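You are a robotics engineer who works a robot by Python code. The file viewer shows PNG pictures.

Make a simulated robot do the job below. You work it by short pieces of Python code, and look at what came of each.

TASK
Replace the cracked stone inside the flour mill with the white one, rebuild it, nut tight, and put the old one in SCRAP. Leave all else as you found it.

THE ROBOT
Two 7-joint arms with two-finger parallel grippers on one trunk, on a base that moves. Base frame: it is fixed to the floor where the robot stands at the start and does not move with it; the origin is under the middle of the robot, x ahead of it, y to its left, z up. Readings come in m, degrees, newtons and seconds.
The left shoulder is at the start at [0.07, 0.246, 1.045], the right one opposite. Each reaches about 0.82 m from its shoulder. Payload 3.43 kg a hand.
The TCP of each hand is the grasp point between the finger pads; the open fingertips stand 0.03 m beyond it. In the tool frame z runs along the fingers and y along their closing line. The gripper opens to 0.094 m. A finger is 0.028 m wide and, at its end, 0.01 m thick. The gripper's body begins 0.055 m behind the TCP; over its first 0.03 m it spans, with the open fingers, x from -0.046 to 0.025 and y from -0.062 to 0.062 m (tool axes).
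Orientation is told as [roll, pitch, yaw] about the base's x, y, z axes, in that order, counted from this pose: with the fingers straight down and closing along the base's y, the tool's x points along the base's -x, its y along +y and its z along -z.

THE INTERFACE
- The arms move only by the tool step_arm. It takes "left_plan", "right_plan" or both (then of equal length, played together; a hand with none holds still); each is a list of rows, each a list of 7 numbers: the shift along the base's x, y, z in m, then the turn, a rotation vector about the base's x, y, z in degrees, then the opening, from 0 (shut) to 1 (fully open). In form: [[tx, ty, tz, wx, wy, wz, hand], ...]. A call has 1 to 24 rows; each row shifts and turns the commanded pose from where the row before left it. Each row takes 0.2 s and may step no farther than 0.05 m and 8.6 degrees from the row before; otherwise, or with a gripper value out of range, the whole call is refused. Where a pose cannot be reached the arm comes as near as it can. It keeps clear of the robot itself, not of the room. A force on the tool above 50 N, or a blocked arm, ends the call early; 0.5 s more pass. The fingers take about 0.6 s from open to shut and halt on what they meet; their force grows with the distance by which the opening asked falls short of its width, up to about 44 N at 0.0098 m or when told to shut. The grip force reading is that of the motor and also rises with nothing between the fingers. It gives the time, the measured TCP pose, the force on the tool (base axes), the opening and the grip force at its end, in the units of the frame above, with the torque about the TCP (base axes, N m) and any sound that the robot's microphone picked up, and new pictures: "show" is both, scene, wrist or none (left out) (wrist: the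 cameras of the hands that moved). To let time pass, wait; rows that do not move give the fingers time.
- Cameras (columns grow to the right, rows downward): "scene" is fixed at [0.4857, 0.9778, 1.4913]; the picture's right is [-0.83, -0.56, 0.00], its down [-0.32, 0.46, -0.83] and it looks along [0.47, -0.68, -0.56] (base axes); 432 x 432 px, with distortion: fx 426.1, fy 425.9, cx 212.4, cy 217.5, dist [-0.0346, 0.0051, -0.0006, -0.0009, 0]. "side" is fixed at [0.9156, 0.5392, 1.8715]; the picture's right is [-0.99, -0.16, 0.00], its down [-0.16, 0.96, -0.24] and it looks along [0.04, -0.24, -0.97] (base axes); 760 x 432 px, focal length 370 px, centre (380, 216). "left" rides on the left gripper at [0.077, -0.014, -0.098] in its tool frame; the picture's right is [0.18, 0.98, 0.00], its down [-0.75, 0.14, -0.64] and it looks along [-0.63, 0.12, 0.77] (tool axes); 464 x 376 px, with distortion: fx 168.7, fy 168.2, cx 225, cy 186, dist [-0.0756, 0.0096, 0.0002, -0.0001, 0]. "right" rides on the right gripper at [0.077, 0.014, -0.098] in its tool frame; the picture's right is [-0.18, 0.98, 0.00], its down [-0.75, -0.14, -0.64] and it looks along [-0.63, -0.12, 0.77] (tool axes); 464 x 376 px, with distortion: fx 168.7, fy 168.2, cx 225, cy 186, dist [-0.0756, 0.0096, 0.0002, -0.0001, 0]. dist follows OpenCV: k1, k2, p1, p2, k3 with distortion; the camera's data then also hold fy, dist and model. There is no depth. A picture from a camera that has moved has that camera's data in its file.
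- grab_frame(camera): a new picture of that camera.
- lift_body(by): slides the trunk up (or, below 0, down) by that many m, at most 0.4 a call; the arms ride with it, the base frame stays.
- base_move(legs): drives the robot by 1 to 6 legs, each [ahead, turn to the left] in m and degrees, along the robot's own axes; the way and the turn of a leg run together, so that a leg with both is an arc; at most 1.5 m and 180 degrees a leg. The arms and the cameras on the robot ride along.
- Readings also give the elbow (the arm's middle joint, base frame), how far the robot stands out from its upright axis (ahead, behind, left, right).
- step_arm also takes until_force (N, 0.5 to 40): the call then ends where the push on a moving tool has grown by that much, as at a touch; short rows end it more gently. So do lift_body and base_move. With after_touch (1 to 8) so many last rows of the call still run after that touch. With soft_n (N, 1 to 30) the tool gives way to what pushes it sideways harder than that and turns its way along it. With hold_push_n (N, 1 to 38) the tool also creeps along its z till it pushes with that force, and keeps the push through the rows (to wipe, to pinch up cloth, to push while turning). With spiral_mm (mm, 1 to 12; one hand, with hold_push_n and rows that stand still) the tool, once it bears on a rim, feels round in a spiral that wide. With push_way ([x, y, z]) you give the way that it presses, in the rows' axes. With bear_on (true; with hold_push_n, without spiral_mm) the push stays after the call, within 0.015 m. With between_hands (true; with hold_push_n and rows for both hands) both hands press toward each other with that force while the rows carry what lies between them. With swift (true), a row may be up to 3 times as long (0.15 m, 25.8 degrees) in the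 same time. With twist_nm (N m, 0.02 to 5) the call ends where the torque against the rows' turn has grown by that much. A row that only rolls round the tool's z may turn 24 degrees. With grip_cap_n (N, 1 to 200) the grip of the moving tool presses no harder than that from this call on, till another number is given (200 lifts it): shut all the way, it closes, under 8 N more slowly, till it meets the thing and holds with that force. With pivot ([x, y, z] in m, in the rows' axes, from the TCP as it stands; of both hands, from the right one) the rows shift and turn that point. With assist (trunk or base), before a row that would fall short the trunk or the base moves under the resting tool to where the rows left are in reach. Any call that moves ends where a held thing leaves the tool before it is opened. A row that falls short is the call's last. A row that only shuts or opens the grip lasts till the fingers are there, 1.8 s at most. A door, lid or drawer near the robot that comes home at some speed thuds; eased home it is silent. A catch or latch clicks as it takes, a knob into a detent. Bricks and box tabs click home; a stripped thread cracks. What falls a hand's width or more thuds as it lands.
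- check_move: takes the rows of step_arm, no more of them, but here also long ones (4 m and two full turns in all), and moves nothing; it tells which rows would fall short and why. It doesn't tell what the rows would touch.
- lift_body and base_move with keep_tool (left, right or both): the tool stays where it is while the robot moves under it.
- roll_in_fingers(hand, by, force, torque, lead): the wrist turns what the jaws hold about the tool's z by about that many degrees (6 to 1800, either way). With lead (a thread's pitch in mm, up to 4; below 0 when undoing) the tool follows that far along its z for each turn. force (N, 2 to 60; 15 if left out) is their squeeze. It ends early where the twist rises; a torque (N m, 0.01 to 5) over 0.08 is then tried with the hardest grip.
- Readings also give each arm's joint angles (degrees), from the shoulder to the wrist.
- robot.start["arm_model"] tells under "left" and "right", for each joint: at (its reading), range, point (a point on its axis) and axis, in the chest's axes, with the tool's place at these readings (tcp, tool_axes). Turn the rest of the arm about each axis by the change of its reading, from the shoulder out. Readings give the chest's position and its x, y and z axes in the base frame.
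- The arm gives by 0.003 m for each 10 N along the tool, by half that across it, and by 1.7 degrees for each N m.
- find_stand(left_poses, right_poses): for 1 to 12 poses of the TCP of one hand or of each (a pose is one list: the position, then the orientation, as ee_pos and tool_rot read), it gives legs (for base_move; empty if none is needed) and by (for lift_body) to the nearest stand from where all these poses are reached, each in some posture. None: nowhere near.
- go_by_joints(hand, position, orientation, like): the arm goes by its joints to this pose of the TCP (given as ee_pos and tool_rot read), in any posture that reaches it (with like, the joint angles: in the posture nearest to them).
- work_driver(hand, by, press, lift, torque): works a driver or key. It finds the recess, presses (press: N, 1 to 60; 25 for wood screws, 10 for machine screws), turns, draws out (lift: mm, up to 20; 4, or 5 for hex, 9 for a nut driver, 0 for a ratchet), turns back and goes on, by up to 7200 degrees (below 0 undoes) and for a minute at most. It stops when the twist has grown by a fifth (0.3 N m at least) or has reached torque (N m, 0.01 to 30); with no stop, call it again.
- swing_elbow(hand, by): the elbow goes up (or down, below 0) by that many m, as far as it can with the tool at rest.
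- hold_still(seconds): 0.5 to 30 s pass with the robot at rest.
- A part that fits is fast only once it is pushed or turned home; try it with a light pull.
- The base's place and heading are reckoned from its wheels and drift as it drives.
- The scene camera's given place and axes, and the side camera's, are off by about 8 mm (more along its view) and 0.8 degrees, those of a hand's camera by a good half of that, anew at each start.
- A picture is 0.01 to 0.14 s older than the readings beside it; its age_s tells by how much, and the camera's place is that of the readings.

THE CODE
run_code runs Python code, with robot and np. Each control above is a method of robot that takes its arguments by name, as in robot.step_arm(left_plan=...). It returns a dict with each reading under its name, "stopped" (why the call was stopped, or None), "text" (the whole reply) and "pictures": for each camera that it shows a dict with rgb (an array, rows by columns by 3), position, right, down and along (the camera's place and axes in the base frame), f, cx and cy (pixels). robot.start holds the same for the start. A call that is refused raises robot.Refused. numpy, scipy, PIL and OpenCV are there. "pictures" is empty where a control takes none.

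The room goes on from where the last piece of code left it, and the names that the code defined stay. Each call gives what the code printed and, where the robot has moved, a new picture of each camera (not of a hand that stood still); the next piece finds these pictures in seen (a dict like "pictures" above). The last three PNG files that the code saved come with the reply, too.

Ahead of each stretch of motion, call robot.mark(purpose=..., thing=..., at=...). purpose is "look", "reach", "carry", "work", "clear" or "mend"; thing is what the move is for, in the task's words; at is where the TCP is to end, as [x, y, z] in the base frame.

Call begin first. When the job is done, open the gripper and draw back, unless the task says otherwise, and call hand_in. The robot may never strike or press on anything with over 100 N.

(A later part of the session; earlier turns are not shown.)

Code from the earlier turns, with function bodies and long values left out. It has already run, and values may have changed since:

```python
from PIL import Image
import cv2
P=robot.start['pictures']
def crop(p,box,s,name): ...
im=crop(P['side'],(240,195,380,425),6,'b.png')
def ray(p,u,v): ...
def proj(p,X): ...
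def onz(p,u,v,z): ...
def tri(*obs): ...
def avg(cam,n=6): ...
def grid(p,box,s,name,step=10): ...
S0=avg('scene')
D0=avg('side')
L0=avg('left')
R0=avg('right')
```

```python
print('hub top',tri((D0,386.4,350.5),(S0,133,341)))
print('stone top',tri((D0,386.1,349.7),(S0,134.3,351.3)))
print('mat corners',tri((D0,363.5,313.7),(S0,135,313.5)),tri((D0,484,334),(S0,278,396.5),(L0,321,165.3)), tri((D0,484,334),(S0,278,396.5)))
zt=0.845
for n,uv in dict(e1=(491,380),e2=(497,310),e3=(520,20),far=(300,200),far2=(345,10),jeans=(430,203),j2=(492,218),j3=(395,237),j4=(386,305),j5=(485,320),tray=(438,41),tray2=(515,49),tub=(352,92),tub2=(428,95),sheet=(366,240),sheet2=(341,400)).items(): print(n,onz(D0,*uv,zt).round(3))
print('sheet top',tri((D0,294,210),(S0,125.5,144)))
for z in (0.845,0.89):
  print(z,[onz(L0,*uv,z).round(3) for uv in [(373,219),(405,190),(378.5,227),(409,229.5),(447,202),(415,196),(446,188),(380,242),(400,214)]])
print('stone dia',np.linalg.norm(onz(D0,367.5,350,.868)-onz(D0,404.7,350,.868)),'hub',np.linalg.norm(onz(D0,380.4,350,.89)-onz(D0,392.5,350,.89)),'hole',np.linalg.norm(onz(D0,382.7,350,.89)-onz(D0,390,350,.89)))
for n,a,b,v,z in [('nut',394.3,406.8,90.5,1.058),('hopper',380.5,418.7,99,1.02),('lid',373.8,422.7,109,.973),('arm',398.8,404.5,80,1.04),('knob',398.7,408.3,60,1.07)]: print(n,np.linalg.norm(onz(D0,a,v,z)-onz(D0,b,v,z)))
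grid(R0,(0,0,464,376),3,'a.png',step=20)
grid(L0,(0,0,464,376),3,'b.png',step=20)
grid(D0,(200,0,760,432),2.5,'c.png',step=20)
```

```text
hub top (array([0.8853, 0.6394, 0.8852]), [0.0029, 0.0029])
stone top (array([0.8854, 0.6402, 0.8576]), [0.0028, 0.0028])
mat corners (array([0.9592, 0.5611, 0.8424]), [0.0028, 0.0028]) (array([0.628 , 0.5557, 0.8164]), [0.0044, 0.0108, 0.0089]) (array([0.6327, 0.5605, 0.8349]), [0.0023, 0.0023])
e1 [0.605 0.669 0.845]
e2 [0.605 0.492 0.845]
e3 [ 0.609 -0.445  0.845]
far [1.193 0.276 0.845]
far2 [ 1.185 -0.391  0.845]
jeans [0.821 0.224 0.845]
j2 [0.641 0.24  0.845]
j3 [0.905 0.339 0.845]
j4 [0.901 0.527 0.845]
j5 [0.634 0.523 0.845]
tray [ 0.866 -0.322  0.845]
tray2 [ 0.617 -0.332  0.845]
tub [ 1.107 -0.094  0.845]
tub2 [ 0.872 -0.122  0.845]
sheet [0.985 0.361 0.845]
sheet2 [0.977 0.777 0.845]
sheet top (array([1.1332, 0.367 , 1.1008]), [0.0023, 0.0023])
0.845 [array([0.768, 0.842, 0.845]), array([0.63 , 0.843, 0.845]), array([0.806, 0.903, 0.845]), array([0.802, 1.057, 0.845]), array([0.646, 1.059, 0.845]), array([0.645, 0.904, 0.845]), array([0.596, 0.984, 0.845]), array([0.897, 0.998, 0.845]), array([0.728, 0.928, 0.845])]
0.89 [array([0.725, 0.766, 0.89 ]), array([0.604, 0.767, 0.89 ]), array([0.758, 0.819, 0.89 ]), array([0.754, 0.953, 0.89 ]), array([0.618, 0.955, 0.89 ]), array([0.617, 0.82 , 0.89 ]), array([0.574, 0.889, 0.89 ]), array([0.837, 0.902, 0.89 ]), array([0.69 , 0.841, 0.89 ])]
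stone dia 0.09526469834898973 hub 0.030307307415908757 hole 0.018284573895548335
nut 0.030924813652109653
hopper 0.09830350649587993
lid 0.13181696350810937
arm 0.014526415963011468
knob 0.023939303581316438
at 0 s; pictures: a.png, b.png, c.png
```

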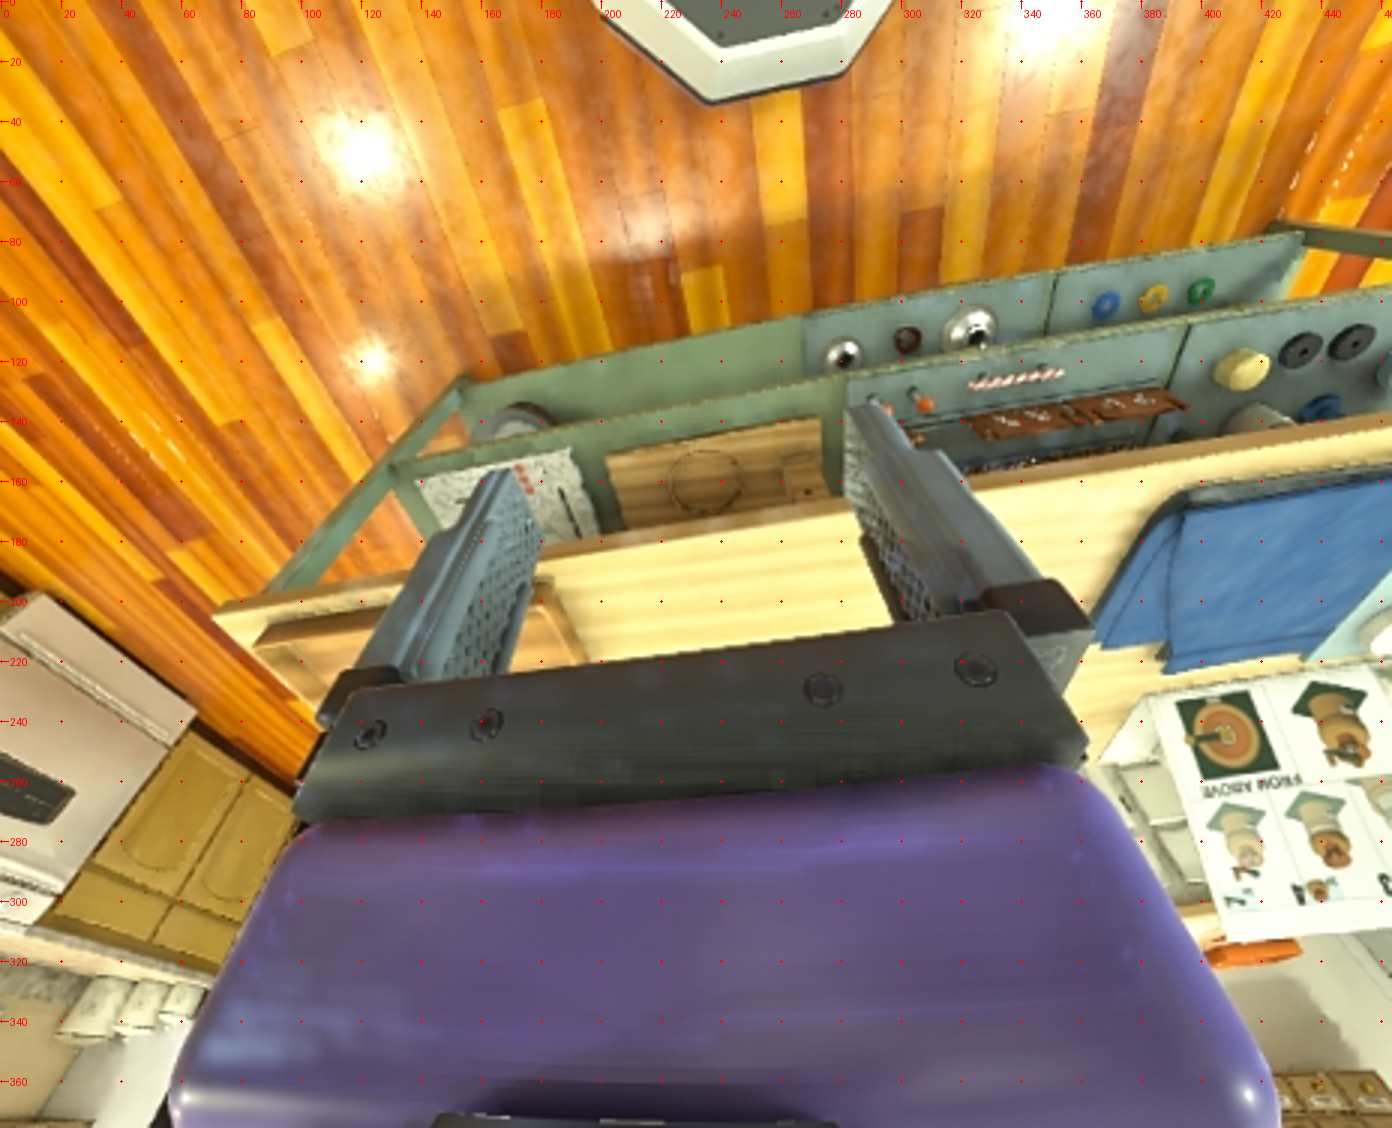

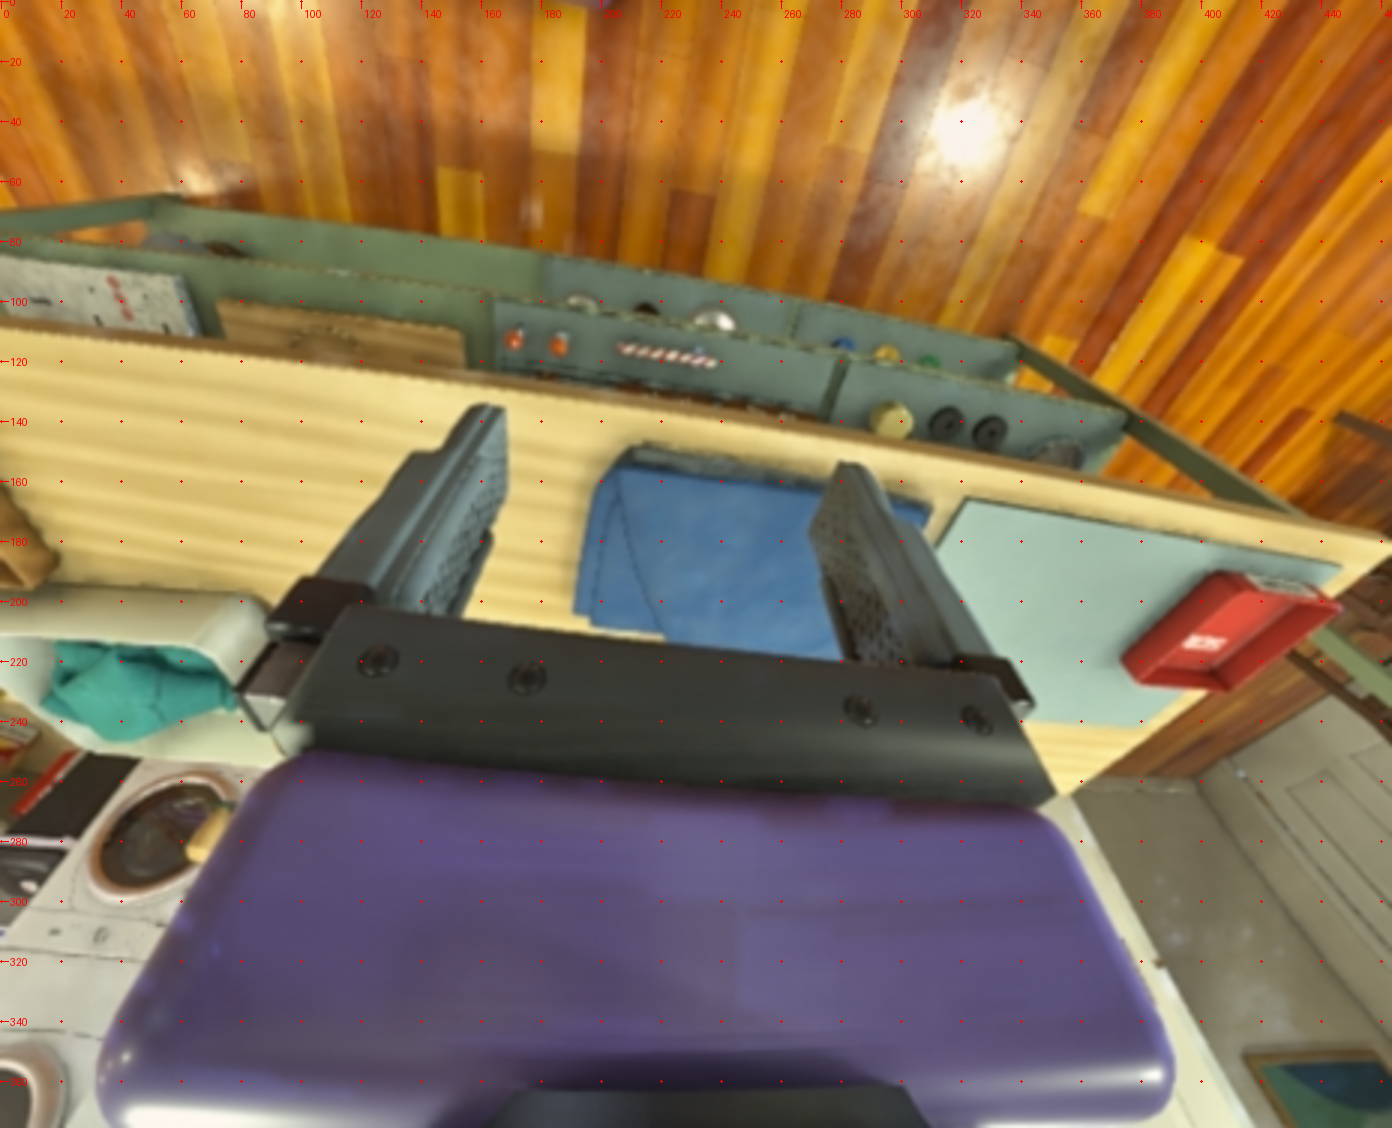

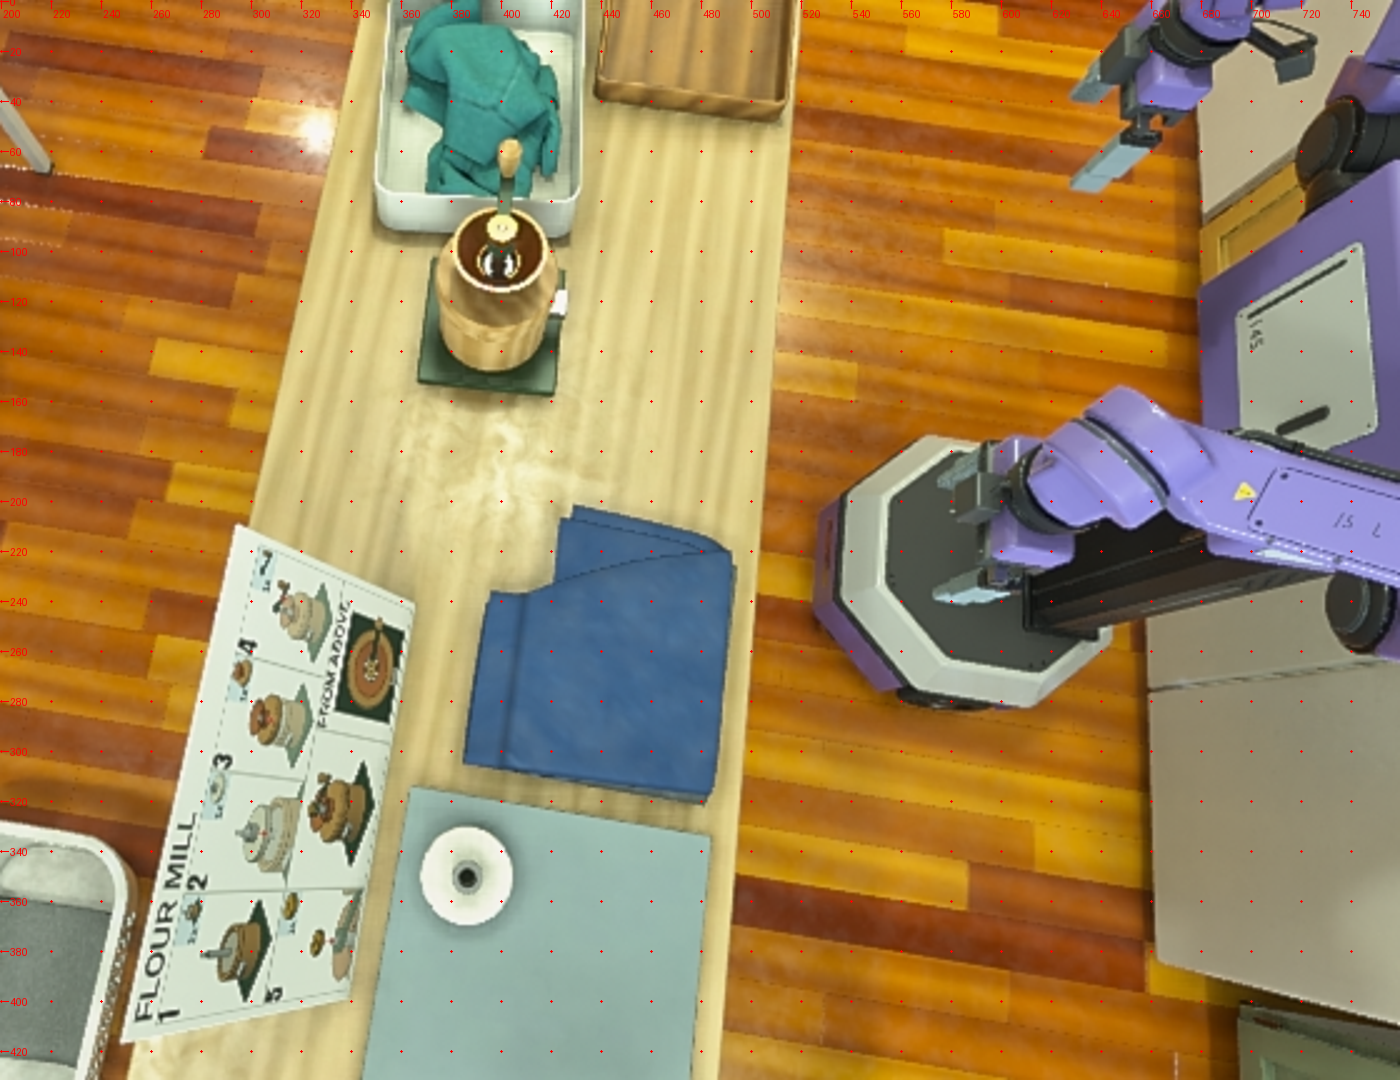

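```python
from scipy.spatial.transform import Rotation as Rot
from scipy.optimize import least_squares
for z in (0.05,0.15,0.25,0.3):
    print(z,'base front',onz(D0,526,235,z).round(3),onz(D0,534,200,z).round(3),onz(D0,555,277,z).round(3),'R cam',onz(R0,236,34,z).round(3),onz(R0,281,24,z).round(3))
print('tri base',tri((D0,534,198),(R0,236,33)),tri((D0,531,240),(R0,281,24)))
print('shelf corner',tri((R0,267,105),(L0,181,86)),tri((R0,350,91),(L0,266,101)),tri((R0,282,125),(L0,164,99)),tri((R0,396,108),(L0,281,119)), tri((R0,425,75),(L0,338,113)))
AM=robot.start['arm_model']
def fk(h,q):
    m=AM[h];R=np.eye(3);t=np.zeros(3);pts=[]
    for i in range(7):
        a=np.array(m['axis'][i]);a/=np.linalg.norm(a);p=np.array(m['point'][i]);pts.append(R@p+t)
        Ri=Rot.from_rotvec(a*np.radians(q[i]-m['at'][i])).as_matrix()
        t=t+R@(p-Ri@p);R=R@Ri
    return R@np.array(m['tcp'])+t,R@np.array(m['tool_axes']).T,pts
RD=np.diag([-1.,1,-1])
def Rtool(rpy): return Rot.from_euler('xyz',rpy,degrees=True).as_matrix()@RD
def rpy(R): return Rot.from_matrix(R@RD.T).as_euler('xyz',degrees=True)
def ik(h,pos,R,stand,q0=None,w=2e-4):
    x,y,th,z=stand;Rb=Rot.from_euler('z',th,degrees=True).as_matrix()
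    p=Rb.T@(np.array(pos)-[x,y,z]);Rr=Rb.T@R
    rg=np.array(AM[h]['range']);q0=np.clip(np.array(AM[h]['at'] if q0 is None else q0,float),rg[:,0]+2.1,rg[:,1]-2.1)
    def f(q):
        t,Rq,_=fk(h,q);return np.r_[t-p,0.3*Rot.from_matrix(Rq@Rr.T).as_rotvec(),w*np.radians(q-q0)]
    s=least_squares(f,q0,bounds=(rg[:,0]+2,rg[:,1]-2),x_scale=50,max_nfev=80)
    return s.x.round(0),round(float(np.linalg.norm(s.fun[:6])),4),(Rb@fk(h,s.x)[2][3]+[x,y,z]).round(2)
for h in ('left','right'):
    _,_,pts=fk(h,AM[h]['at']);print(h,np.linalg.norm(pts[3]-pts[1]),np.linalg.norm(pts[5]-pts[3]))
for stand in [(0.29,0.20,-30,1.22),(0.29,0.22,-38,1.22),(0.27,0.2,-35,1.22)]:
    print(stand)
    for n,p,o in [('nut',(.951,.015,1.077),(0,0,-40)),('high',(.951,.015,1.16),(0,0,-40)),('stone in',(.951,.015,.98),(0,0,-40)),('white',(.885,.64,.895),(0,0,20)),('scrap',(.70,.89,.91),(0,0,60)),('park',(.78,.12,.87),(0,0,-40))]:
        print(n,ik('left',p,Rtool(o),stand))
print(robot.find_stand(left_poses=[[.951,.015,1.077,0,0,-40],[.951,.015,1.16,0,0,-40],[.951,.015,.98,0,0,-40],[.885,.64,.895,0,0,20],[.70,.89,.91,0,0,60]],right_poses=[[.935,.015,.987,0,-80,0]])['text'])
```

```text
0.05 base front [0.252 0.068 0.05 ] [ 0.224 -0.121  0.05 ] [0.099 0.254 0.05 ] R cam [ 0.24  -0.089  0.05 ] [0.236 0.146 0.05 ]
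0.15 base front [0.288 0.094 0.15 ] [ 0.262 -0.085  0.15 ] [0.144 0.27  0.15 ] R cam [ 0.246 -0.096  0.15 ] [0.242 0.119 0.15 ]
0.25 base front [0.325 0.12  0.25 ] [ 0.3   -0.049  0.25 ] [0.189 0.285 0.25 ] R cam [ 0.252 -0.102  0.25 ] [0.249 0.092 0.25 ]
0.3 base front [0.343 0.133 0.3  ] [ 0.319 -0.031  0.3  ] [0.211 0.293 0.3  ] R cam [ 0.255 -0.106  0.3  ] [0.252 0.078 0.3  ]
tri base (array([ 0.2471, -0.0987,  0.1282]), [0.0083, 0.0083]) (array([0.2501, 0.1161, 0.1383]), [0.01, 0.01])
shelf corner (array([0.6194, 0.0365, 0.1281]), [0.008, 0.008]) (array([0.6116, 0.5323, 0.1261]), [0.0046, 0.0046]) (array([0.6185, 0.0366, 0.4627]), [0.0053, 0.0053]) (array([0.6043, 0.5206, 0.4887]), [0.0026, 0.0026]) (array([0.5957, 1.0578, 0.048 ]), [0.0006, 0.0006])
left 0.29098510271146183 0.3358116734123458
right 0.2910076459476624 0.33582062176108246
(0.29, 0.2, -30, 1.22)
nut (array([117.,   0.,  19.,  44.,   9., -90.,  30.]), 0.0, array([0.7 , 0.24, 1.33]))
high (array([ 120.,   -1.,   21.,   34.,   16., -105.,   35.]), 0.0, array([0.7 , 0.23, 1.34]))
stone in (array([108.,  -1.,  17.,  43.,   4., -78.,  25.]), 0.0, array([0.71, 0.23, 1.28]))
white (array([154.,  59., -43.,  84., -14., -45.,  15.]), 0.0, array([0.67, 0.56, 1.33]))
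scrap (array([153.,  72., -90.,  59.,  51., -64.,  -4.]), 0.0, array([0.64, 0.61, 1.28]))
park (array([124.,   0.,  11., 104., -19., -26.,  27.]), 0.0, array([0.69, 0.25, 1.36]))
(0.29, 0.22, -38, 1.22)
nut (array([123.,   9.,  16.,  56.,   5., -83.,  30.]), 0.0, array([0.72, 0.24, 1.35]))
high (array([128.,   8.,  17.,  50.,  11., -97.,  35.]), 0.0, array([0.71, 0.25, 1.38]))
stone in (array([114.,   8.,  15.,  56.,   0., -71.,  26.]), 0.0, array([0.73, 0.23, 1.31]))
white (array([162.,  57., -61.,  88.,  -2., -40.,   3.]), 0.0, array([0.7 , 0.54, 1.35]))
scrap (array([130.,  78., -92.,  60.,  83., -74., -13.]), 0.0, array([0.69, 0.58, 1.24]))
park (array([126.,   4.,   6., 109., -19., -22.,  27.]), 0.0, array([0.7 , 0.23, 1.37]))
(0.27, 0.2, -35, 1.22)
nut (array([119.,   7.,  17.,  47.,   7., -88.,  28.]), 0.0, array([0.7 , 0.23, 1.33]))
high (array([ 122.,    6.,   18.,   39.,   13., -103.,   34.]), 0.0, array([0.69, 0.23, 1.35]))
stone in (array([109.,   6.,  16.,  47.,   3., -76.,  24.]), 0.0, array([0.71, 0.22, 1.29]))
white (array([156.,  60., -51.,  79.,  -4., -46.,   8.]), 0.0, array([0.67, 0.54, 1.33]))
scrap (array([132.,  79., -87.,  51.,  74., -74.,  -5.]), 0.0, array([0.65, 0.59, 1.24]))
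park (array([125.,   7.,   7., 106., -21., -25.,  26.]), 0.0, array([0.69, 0.24, 1.36]))
legs: None
by: None
at 0 s; pictures: scene, side
```

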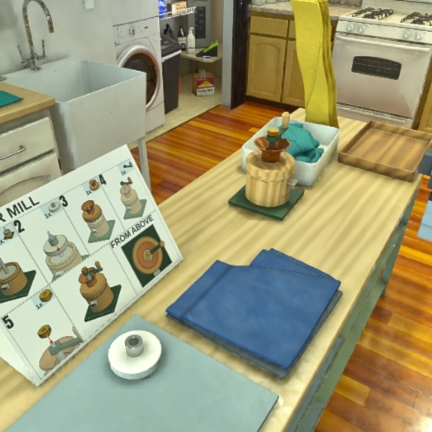

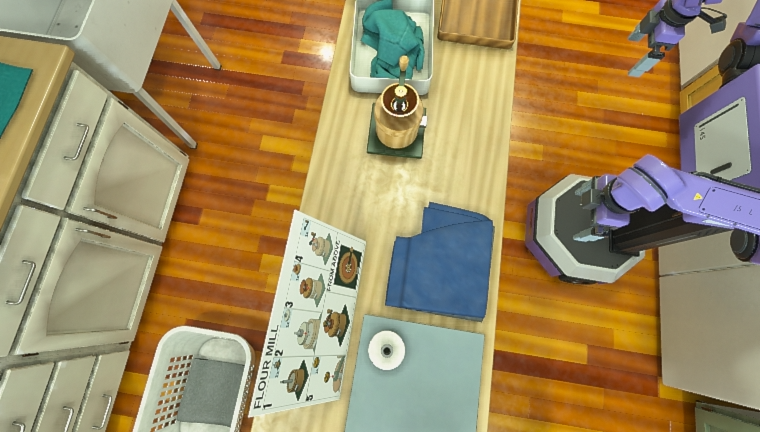

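```python
def show(r,keys=None):
    print('\n'.join(l for l in r['text'].split('\n') if not any(k in l for k in ('chest axes','stands out','trunk travel'))))
robot.mark(purpose='reach',thing='nut of the flour mill',at=[0.951,0.015,1.077])
r=robot.lift_body(by=0.16)
r=robot.base_move(legs=[[0,34],[0.338,0],[0,-64]]);show(r)
```

```text
t: 9.3
left_ee_pos: [0.8557, 0.1684, 1.2585]
left_tool_rot: [0.0, 0.0, -29.8]
left_wrist_force: [0.0, 0.7, -0.1]
left_ft_torque: [-0.02, 0.0, 0.01]
left_finger_gap: 0.0941
left_grasp_force: 0.1
left_joint angles: [164.3, 17.0, 14.0, 85.7, 10.7, -99.6, 42.7]
left_elbow: [0.5996, 0.3834, 1.4647]
right_ee_pos: [0.5332, -0.1549, 1.2606]
right_tool_rot: [0.1, -0.2, -29.7]
right_wrist_force: [-0.5, 0.7, 0.4]
right_ft_torque: [0.04, 0.04, 0.01]
right_finger_gap: 0.0937
right_grasp_force: 0.0
right_joint angles: [169.8, 36.4, 41.1, 110.7, -0.4, -105.7, 78.2]
right_elbow: [0.2033, -0.2275, 1.4398]
robot x, y, heading: [0.2893, 0.1909, -29.8]
chest position: [0.2893, 0.1902, 1.2032]
at 9 s; pictures: scene, right, left, side
```

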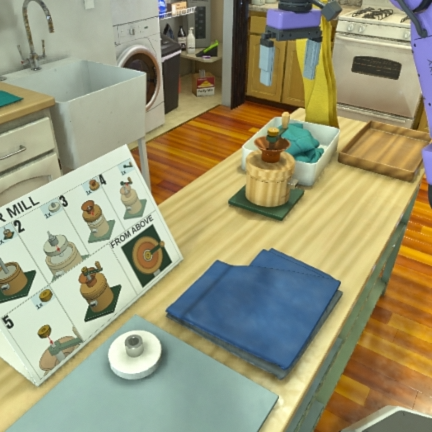

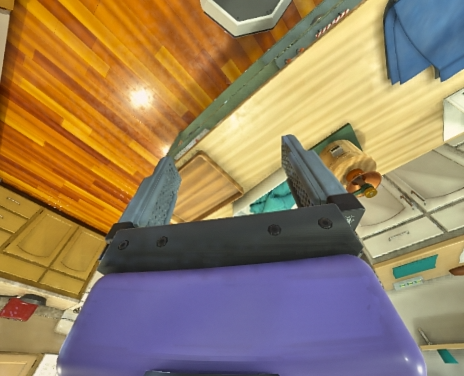

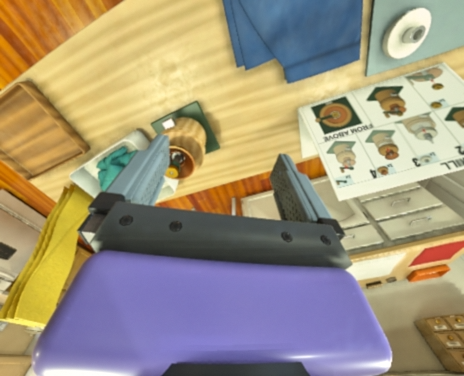

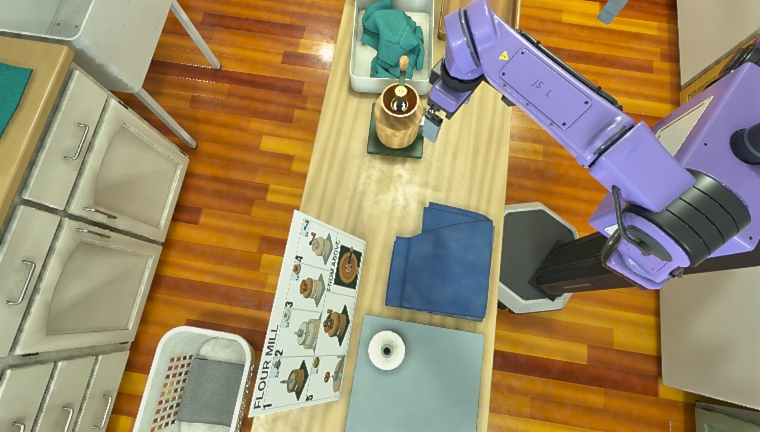

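```python
S1=avg('scene');D1=avg('side');L1=avg('left');R1=avg('right')
grid(L1,(140,95,230,190),11,'a.png')
grid(R1,(305,115,395,210),11,'b.png')
grid(L1,(290,0,464,205),6,'c.png')
for n,p in (('L',L1),('R',R1)): print(n,proj(p,[[.9506,.0153,1.0588],[.9544,-.0625,1.0759],[1.0286,0.1026,0.8568],[0.8668, 0.09, 0.8525],[0.8753, -0.0687,  0.8585],[0.8853, 0.6394, 0.8852]]).round(1))
```

```text
L [[173.4 175. ]
 [142.7 190. ]
 [223.4 149.8]
 [199.7 101.5]
 [152.5 124.2]
 [424.8  37. ]]
R [[ 377.6  196.4]
 [ 351.8  215.3]
 [ 368.9  158.1]
 [ 353.3  125. ]
 [ 308.5  155.7]
 [1187.2 -312.1]]
at 9 s; pictures: a.png, b.png, c.png
```

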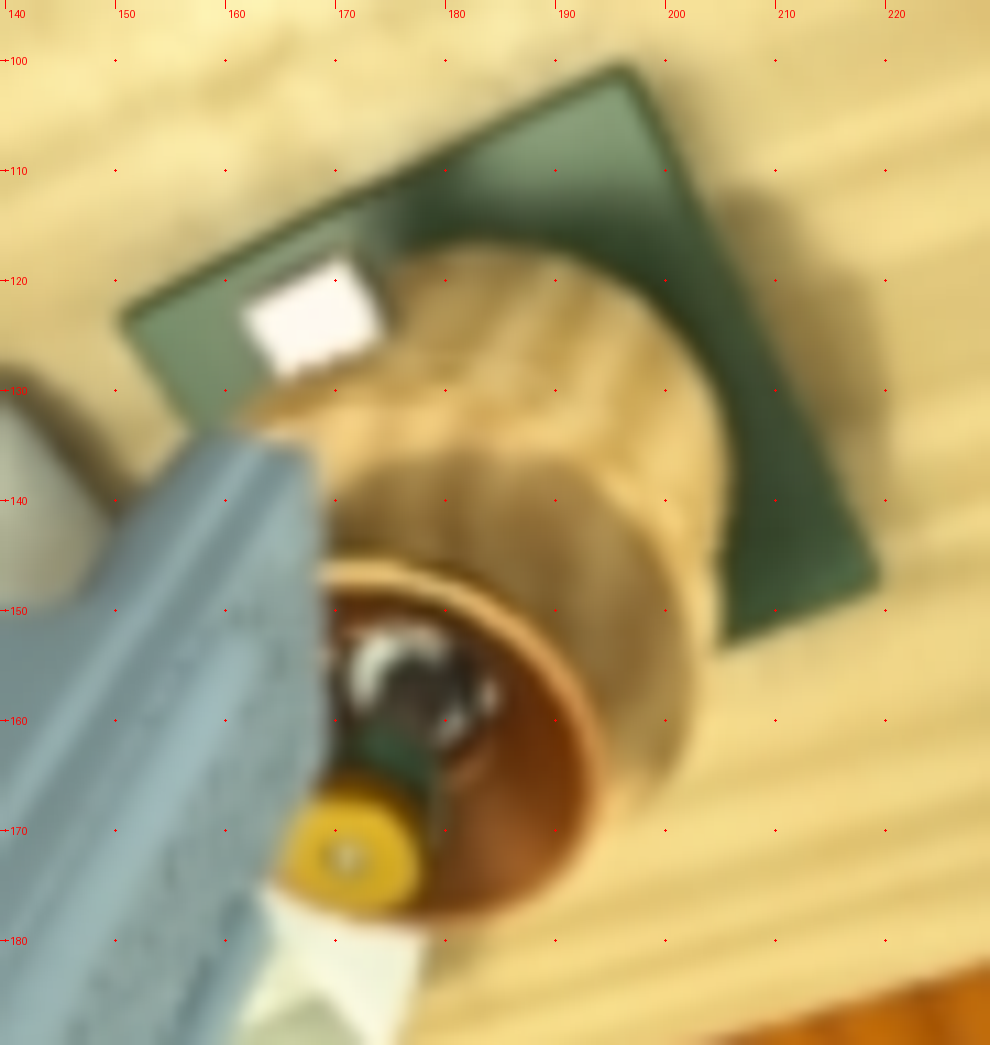

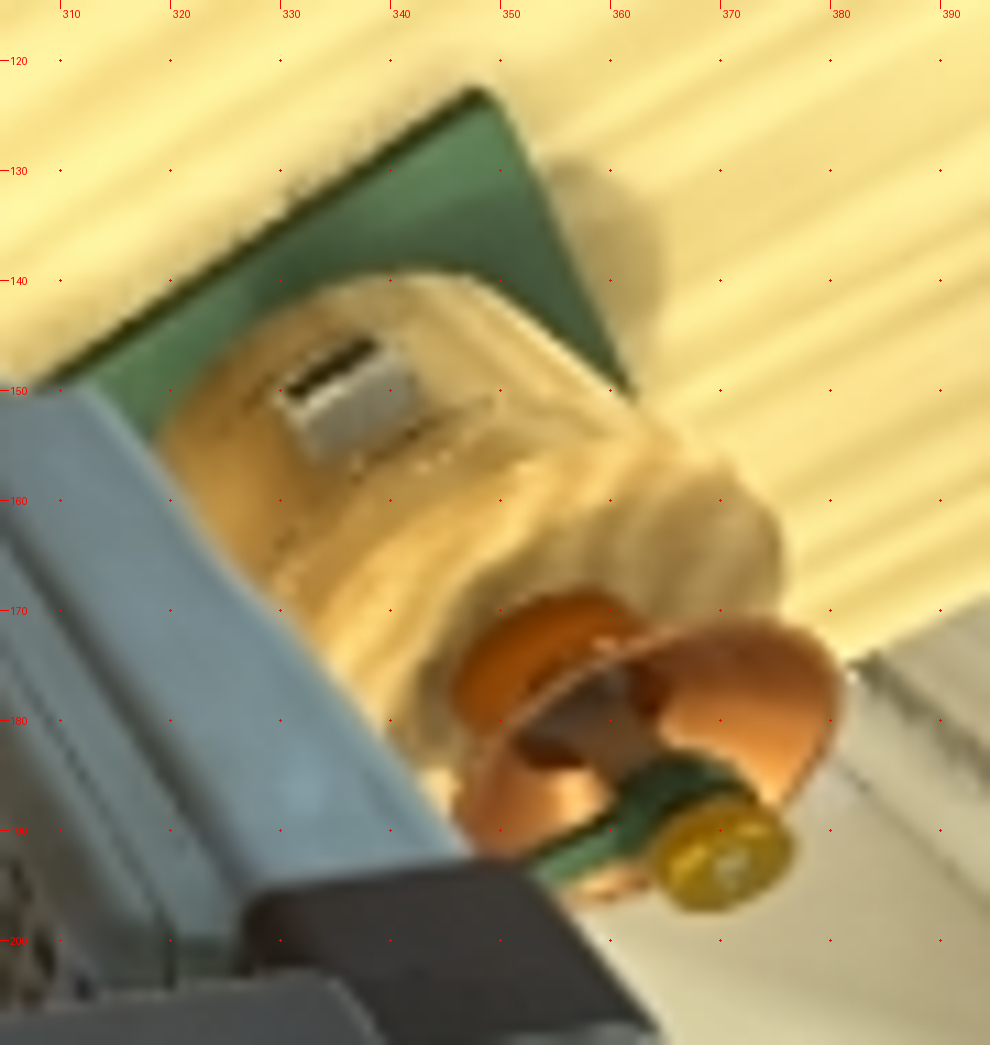

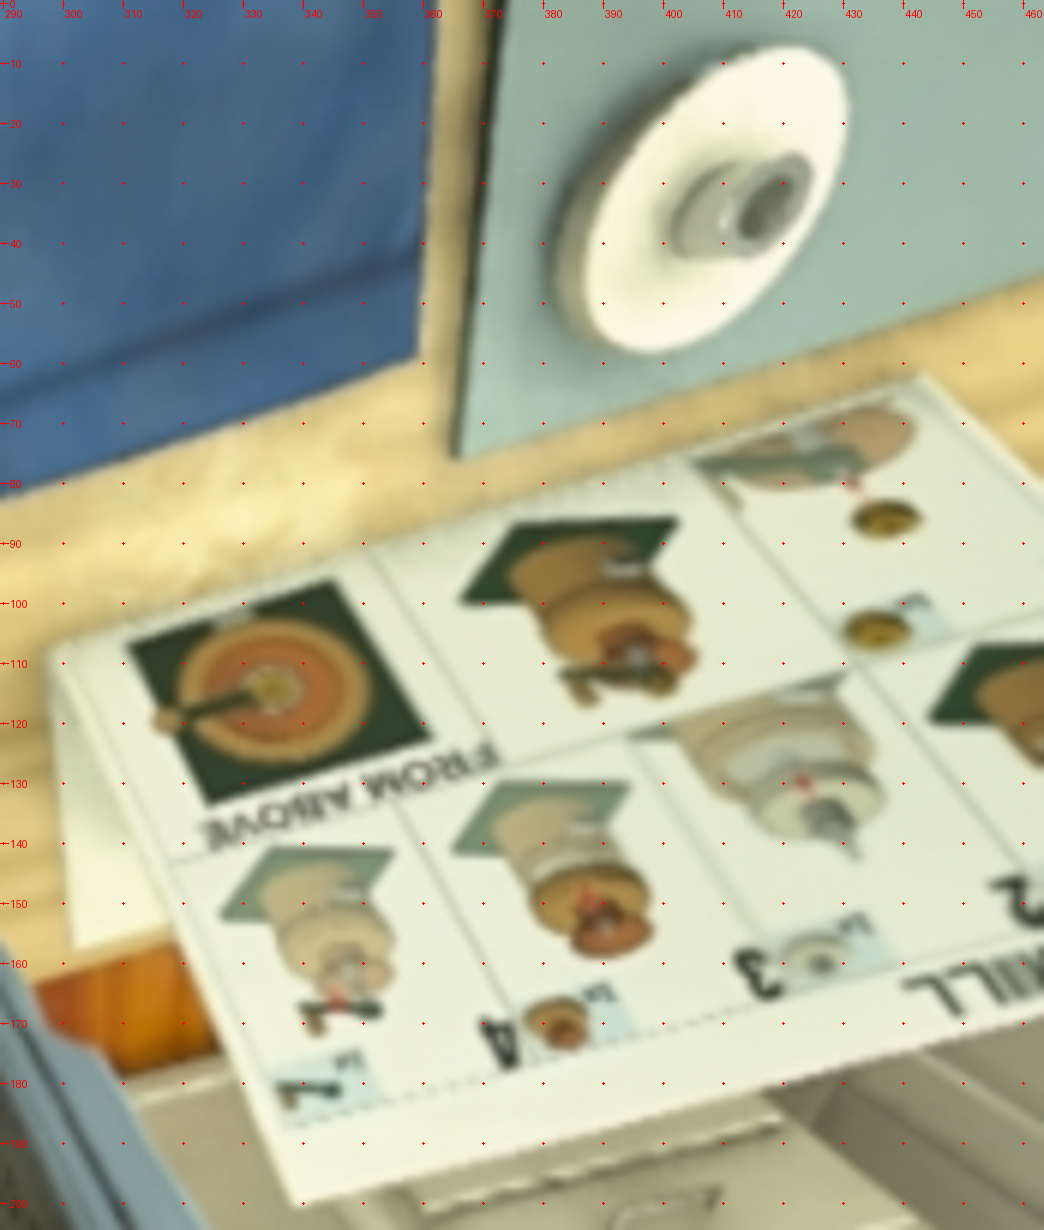

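```python
print('nut',tri((L1,171,172.5),(R1,371,193)))
print('corner',tri((L1,196.5,101.5),(R1,348.5,123.5)))
print('stone',onz(L1,418,33.5,0.885),onz(L1,408.5,33,.86))
print('Lz',onz(L1,171,172.5,1.058),onz(L1,150.5,124,.855),onz(L1,196.5,101.5,.855),onz(L1,219.7,147.5,.855))
# fit profile circles in fixed + hand cameras
def circ(c,r,z,n=60):
    a=np.linspace(0,2*np.pi,n);return np.c_[c[0]+r*np.cos(a),c[1]+r*np.sin(a),np.full(n,z)]
def overlay(p,box,s,name,curves,step=10):
    from PIL import ImageDraw
    im=grid(p,box,s,None,step);d=ImageDraw.Draw(im)
    for C in curves:
        uv=(proj(p,C)-box[:2]+.5)*s
        if len(uv)>1:d.line([tuple(x) for x in uv],fill=(0,255,255))
        else: d.ellipse([uv[0,0]-3,uv[0,1]-3,uv[0,0]+3,uv[0,1]+3],outline=(0,255,255))
    im.save(name)
c=(0.9510,0.0160)
prof=[(.0145,1.058),(.0145,1.046),(.016,1.030),(.048,1.021),(.025,1.0),(.025,.972),(.065,.972),(.065,.94),(.06,.856)]
overlay(S1,(235,105,305,215),11,'a.png',[circ(c,r,z) for r,z in prof])
stand=(0.2893,0.1909,-29.8,1.203)
def Rside(yaw,tilt,flip):
    R=Rot.from_euler('z',yaw,degrees=True).as_matrix()@Rot.from_euler('y',-(90-tilt),degrees=True).as_matrix()@RD
    return R@Rot.from_euler('z',180 if flip else 0,degrees=True).as_matrix()
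for flip in (0,1):
  for yaw in (0,20,35):
    for p in [(.935,.012,.987),(.935,.012,1.14),(.80,-.12,1.10)]:
        q0=np.array(AM['right']['at']);q0[6]-=180*flip
        print(flip,yaw,p,ik('right',p,Rside(yaw,10,flip),stand,q0))
```

```text
nut (array([0.9487, 0.0072, 1.0444]), [0.0022, 0.0022])
corner (array([0.8635, 0.0812, 0.8409]), [0.0031, 0.0031])
stone [0.8738151  0.62181563 0.885     ] [0.8710395  0.62143306 0.86      ]
Lz [0.94339826 0.01332007 1.058     ] [ 0.87327305 -0.07608353  0.855     ] [0.86341965 0.08203446 0.855     ] [1.01761571 0.09365659 0.855     ]
0 0 (0.935, 0.012, 0.987) (array([103., -20.,  32.,  66.,  -9.,  49., -42.]), 0.0, array([ 0.51, -0.09,  1.24]))
0 0 (0.935, 0.012, 1.14) (array([130., -21.,  33.,  77.,   8.,  37., -36.]), 0.0, array([ 0.48, -0.06,  1.35]))
0 0 (0.8, -0.12, 1.1) (array([144., -14.,  16., 113., -28.,  61.,  -9.]), 0.0, array([ 0.43, -0.08,  1.41]))
0 20 (0.935, 0.012, 0.987) (array([102., -15.,  30.,  64., -49.,  40.,  -9.]), 0.0, array([ 0.51, -0.12,  1.24]))
0 20 (0.935, 0.012, 1.14) (array([124., -10.,  35.,  75., -44.,  28.,  -0.]), 0.0, array([ 0.48, -0.12,  1.34]))
0 20 (0.8, -0.12, 1.1) (array([122.,  30.,  40., 107., -61.,  31., -20.]), 0.0, array([ 0.37, -0.28,  1.32]))
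0 35 (0.935, 0.012, 0.987) (array([ 94.,  -8.,  38.,  53., -97.,  37.,  22.]), 0.0, array([ 0.5 , -0.15,  1.2 ]))
0 35 (0.935, 0.012, 1.14) (array([ 114.,   -2.,   44.,   66., -101.,   27.,   37.]), 0.0, array([ 0.48, -0.17,  1.3 ]))
0 35 (0.8, -0.12, 1.1) (array([ 116.,   33.,   44.,   97., -114.,   30.,   25.]), 0.0, array([ 0.36, -0.3 ,  1.3 ]))
1 0 (0.935, 0.012, 0.987) (array([ 104.,  -21.,   32.,   66., -162.,  -49.,  -17.]), 0.0036, array([ 0.51, -0.09,  1.24]))
1 0 (0.935, 0.012, 1.14) (array([ 109.,   -2.,   62.,   77., -152.,  -45.,  -56.]), 0.0, array([ 0.49, -0.17,  1.28]))
1 0 (0.8, -0.12, 1.1) (array([  58.,   38.,  112.,  113., -162.,  -50., -104.]), 0.0, array([ 0.33, -0.3 ,  1.09]))
1 20 (0.935, 0.012, 0.987) (array([  54.,    3.,  113.,   64., -149.,  -12., -156.]), 0.0, array([ 0.44, -0.17,  1.04]))
1 20 (0.935, 0.012, 1.14) (array([ 128.,  -17.,   27.,   75.,  -46.,   33., -170.]), 0.0, array([ 0.48, -0.09,  1.35]))
1 20 (0.8, -0.12, 1.1) (array([ 140.,  -18.,    3.,  107.,  -63.,   73., -170.]), 0.0, array([ 0.44, -0.08,  1.4 ]))
1 35 (0.935, 0.012, 0.987) (array([  91.,   -4.,   47.,   53., -106.,   32., -156.]), 0.0, array([ 0.5 , -0.16,  1.19]))
1 35 (0.935, 0.012, 1.14) (array([ 113.,   -1.,   46.,   66., -103.,   26., -142.]), 0.0, array([ 0.48, -0.17,  1.3 ]))
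1 35 (0.8, -0.12, 1.1) (array([ 116.,   33.,   44.,   97., -114.,   30., -155.]), 0.0, array([ 0.36, -0.3 ,  1.3 ]))
at 9 s; pictures: a.png
```

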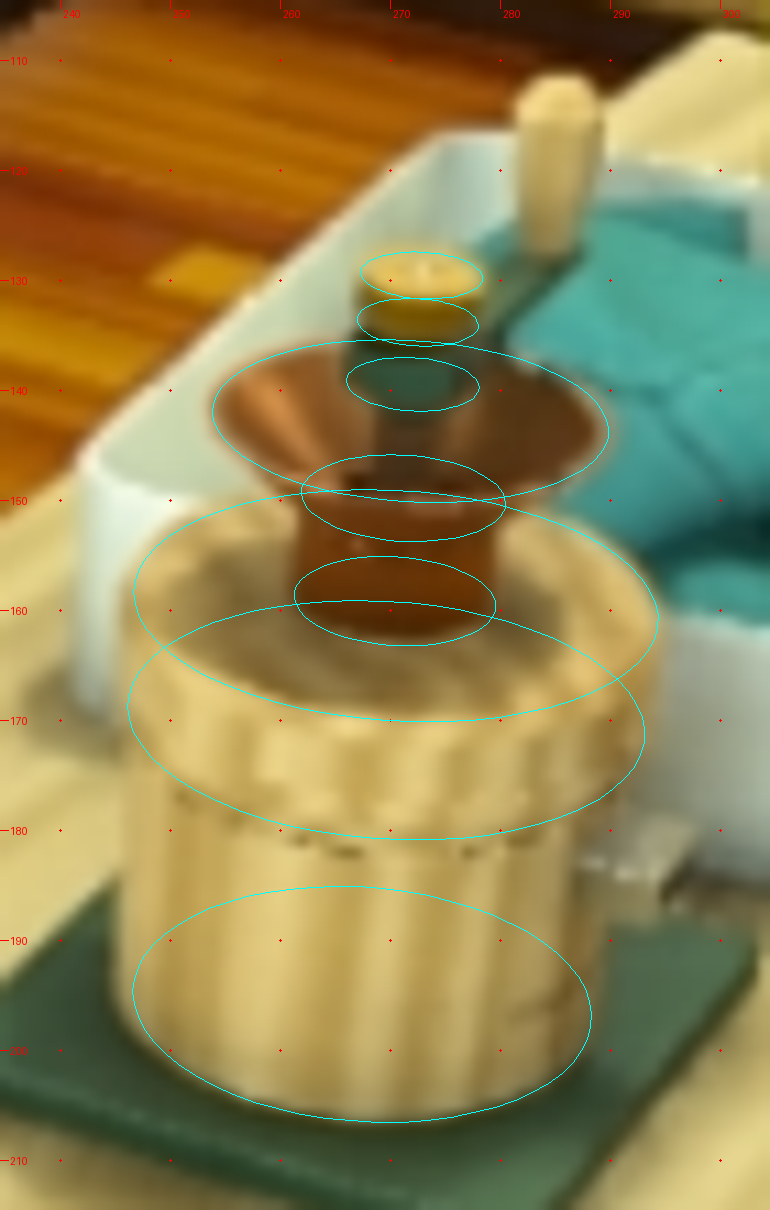

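```python
ST=dict(r)
def upd(r):
    global ST
    for k,v in r.items():
        if k not in('pictures',): ST[k]=v
    return r
def pose(h): return np.array(ST[h+'_ee_pos']),Rtool(ST[h+'_tool_rot'])
def path(h,wps,grip,n=None,vmax=0.04,wmax=7.5,g0=None,ease=True):
    # wps: list of (pos,R or None); smooth-speed polyline with rounded corners
    p,R=pose(h);Ps=[p];Rs=[R]
    for w in wps:
        Ps.append(np.array(w[0],float));Rs.append(Rs[-1] if w[1] is None else w[1])
    L=[max(np.linalg.norm(Ps[i+1]-Ps[i])/vmax,np.degrees(Rot.from_matrix(Rs[i+1]@Rs[i].T).magnitude())/wmax,1e-6) for i in range(len(wps))]
    T=np.r_[0,np.cumsum(L)]
    if n is None: n=max(1,int(np.ceil(T[-1]))+(1 if ease and T[-1]>1.5 else 0))
    wgt=np.ones(n)
    if ease and n>2: wgt[0]=wgt[-1]=0.5
    s=np.r_[0,np.cumsum(wgt)]/wgt.sum()*T[-1]
    def at(x):
        i=min(np.searchsorted(T,x,'right')-1,len(L)-1);f=(x-T[i])/L[i]
        return Ps[i]+f*(Ps[i+1]-Ps[i]),Rot.from_rotvec(f*Rot.from_matrix(Rs[i+1]@Rs[i].T).as_rotvec()).as_matrix()@Rs[i]
    Q=[at(x) for x in s];rows=[]
    for i in range(n):
        g=grip if g0 is None else g0+(grip-g0)*(i+1)/n
        rows.append([*(Q[i+1][0]-Q[i][0]).tolist(),*np.degrees(Rot.from_matrix(Q[i+1][1]@Q[i][1].T).as_rotvec()).tolist(),float(g)])
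    return rows
def brief(r):
    print('t',r['t'],'stopped',r['stopped'])
    for h in('left','right'): print(h,r[h+'_ee_pos'],r[h+'_tool_rot'],'F',r[h+'_wrist_force'],'T',r[h+'_ft_torque'],'gap',r[h+'_finger_gap'],r[h+'_grasp_force'],'q',r[h+'_joint angles'])
    known=('t:','left_','right_','trunk','robot x','stands','chest')
    print('chest',r['chest position'],[l for l in r['text'].split('\n') if not l.startswith(known)])
def step(**k):
    r=upd(robot.step_arm(**k));brief(r);return r
def Rz(y): return Rtool((0,0,y))
pr=path('right',[((0.815,-0.028,0.985),Rside(15,8,0))],1.0)
pl=path('left',[((0.948,0.008,1.135),Rz(-87))],0.62,n=len(pr),g0=1.0)
print(len(pr));print(robot.check_move(left_plan=pl,right_plan=pr)['text'])
```

```text
14
every row is in reach
at 9 s; pictures: scene, side
```

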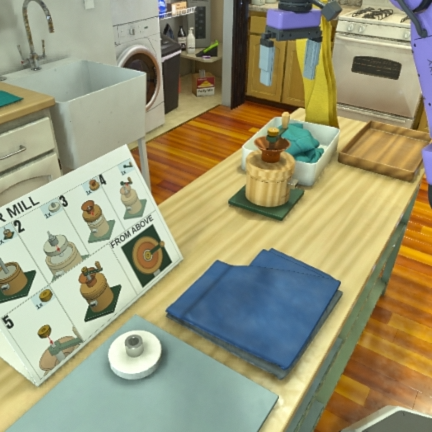

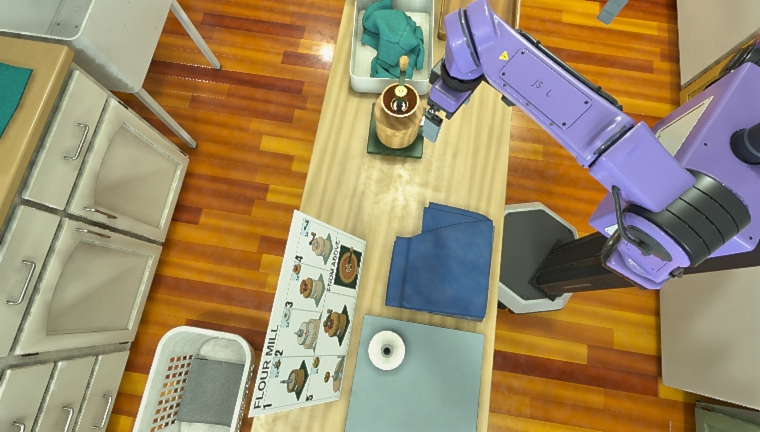

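```python
robot.mark(purpose='reach',thing='nut and hopper lid of the flour mill',at=[0.948,0.008,1.135])
r=step(left_plan=pl,right_plan=pr)
L2=avg('left');R2=avg('right')
grid(L2,(140,50,320,230),6,'a.png')
grid(R2,(130,20,340,230),5.5,'b.png')
```

```text
t 13.2 stopped None
left [0.9473, 0.0098, 1.1361] [-0.1, -0.1, -87.0] F [0.3, -1.2, -0.7] T [0.02, 0.04, 0.01] gap 0.0579 0.1 q [118.7, 4.1, 33.2, 37.9, 2.4, -104.6, -8.0]
right [0.8169, -0.0291, 0.9822] [-1.6, -82.1, 16.5] F [0.4, 0.1, 0.6] T [0.01, -0.06, -0.03] gap 0.0937 0.1 q [29.3, 19.0, 127.4, 99.0, -164.9, -24.9, 31.9]
chest [0.289, 0.1898, 1.2032] ["left joints allow a turn about the tool's z of: [180.0, -190.0]", "right joints allow a turn about the tool's z of: [180.0, -200.0]"]
at 13 s; pictures: scene, right, left, side, a.png, b.png
```

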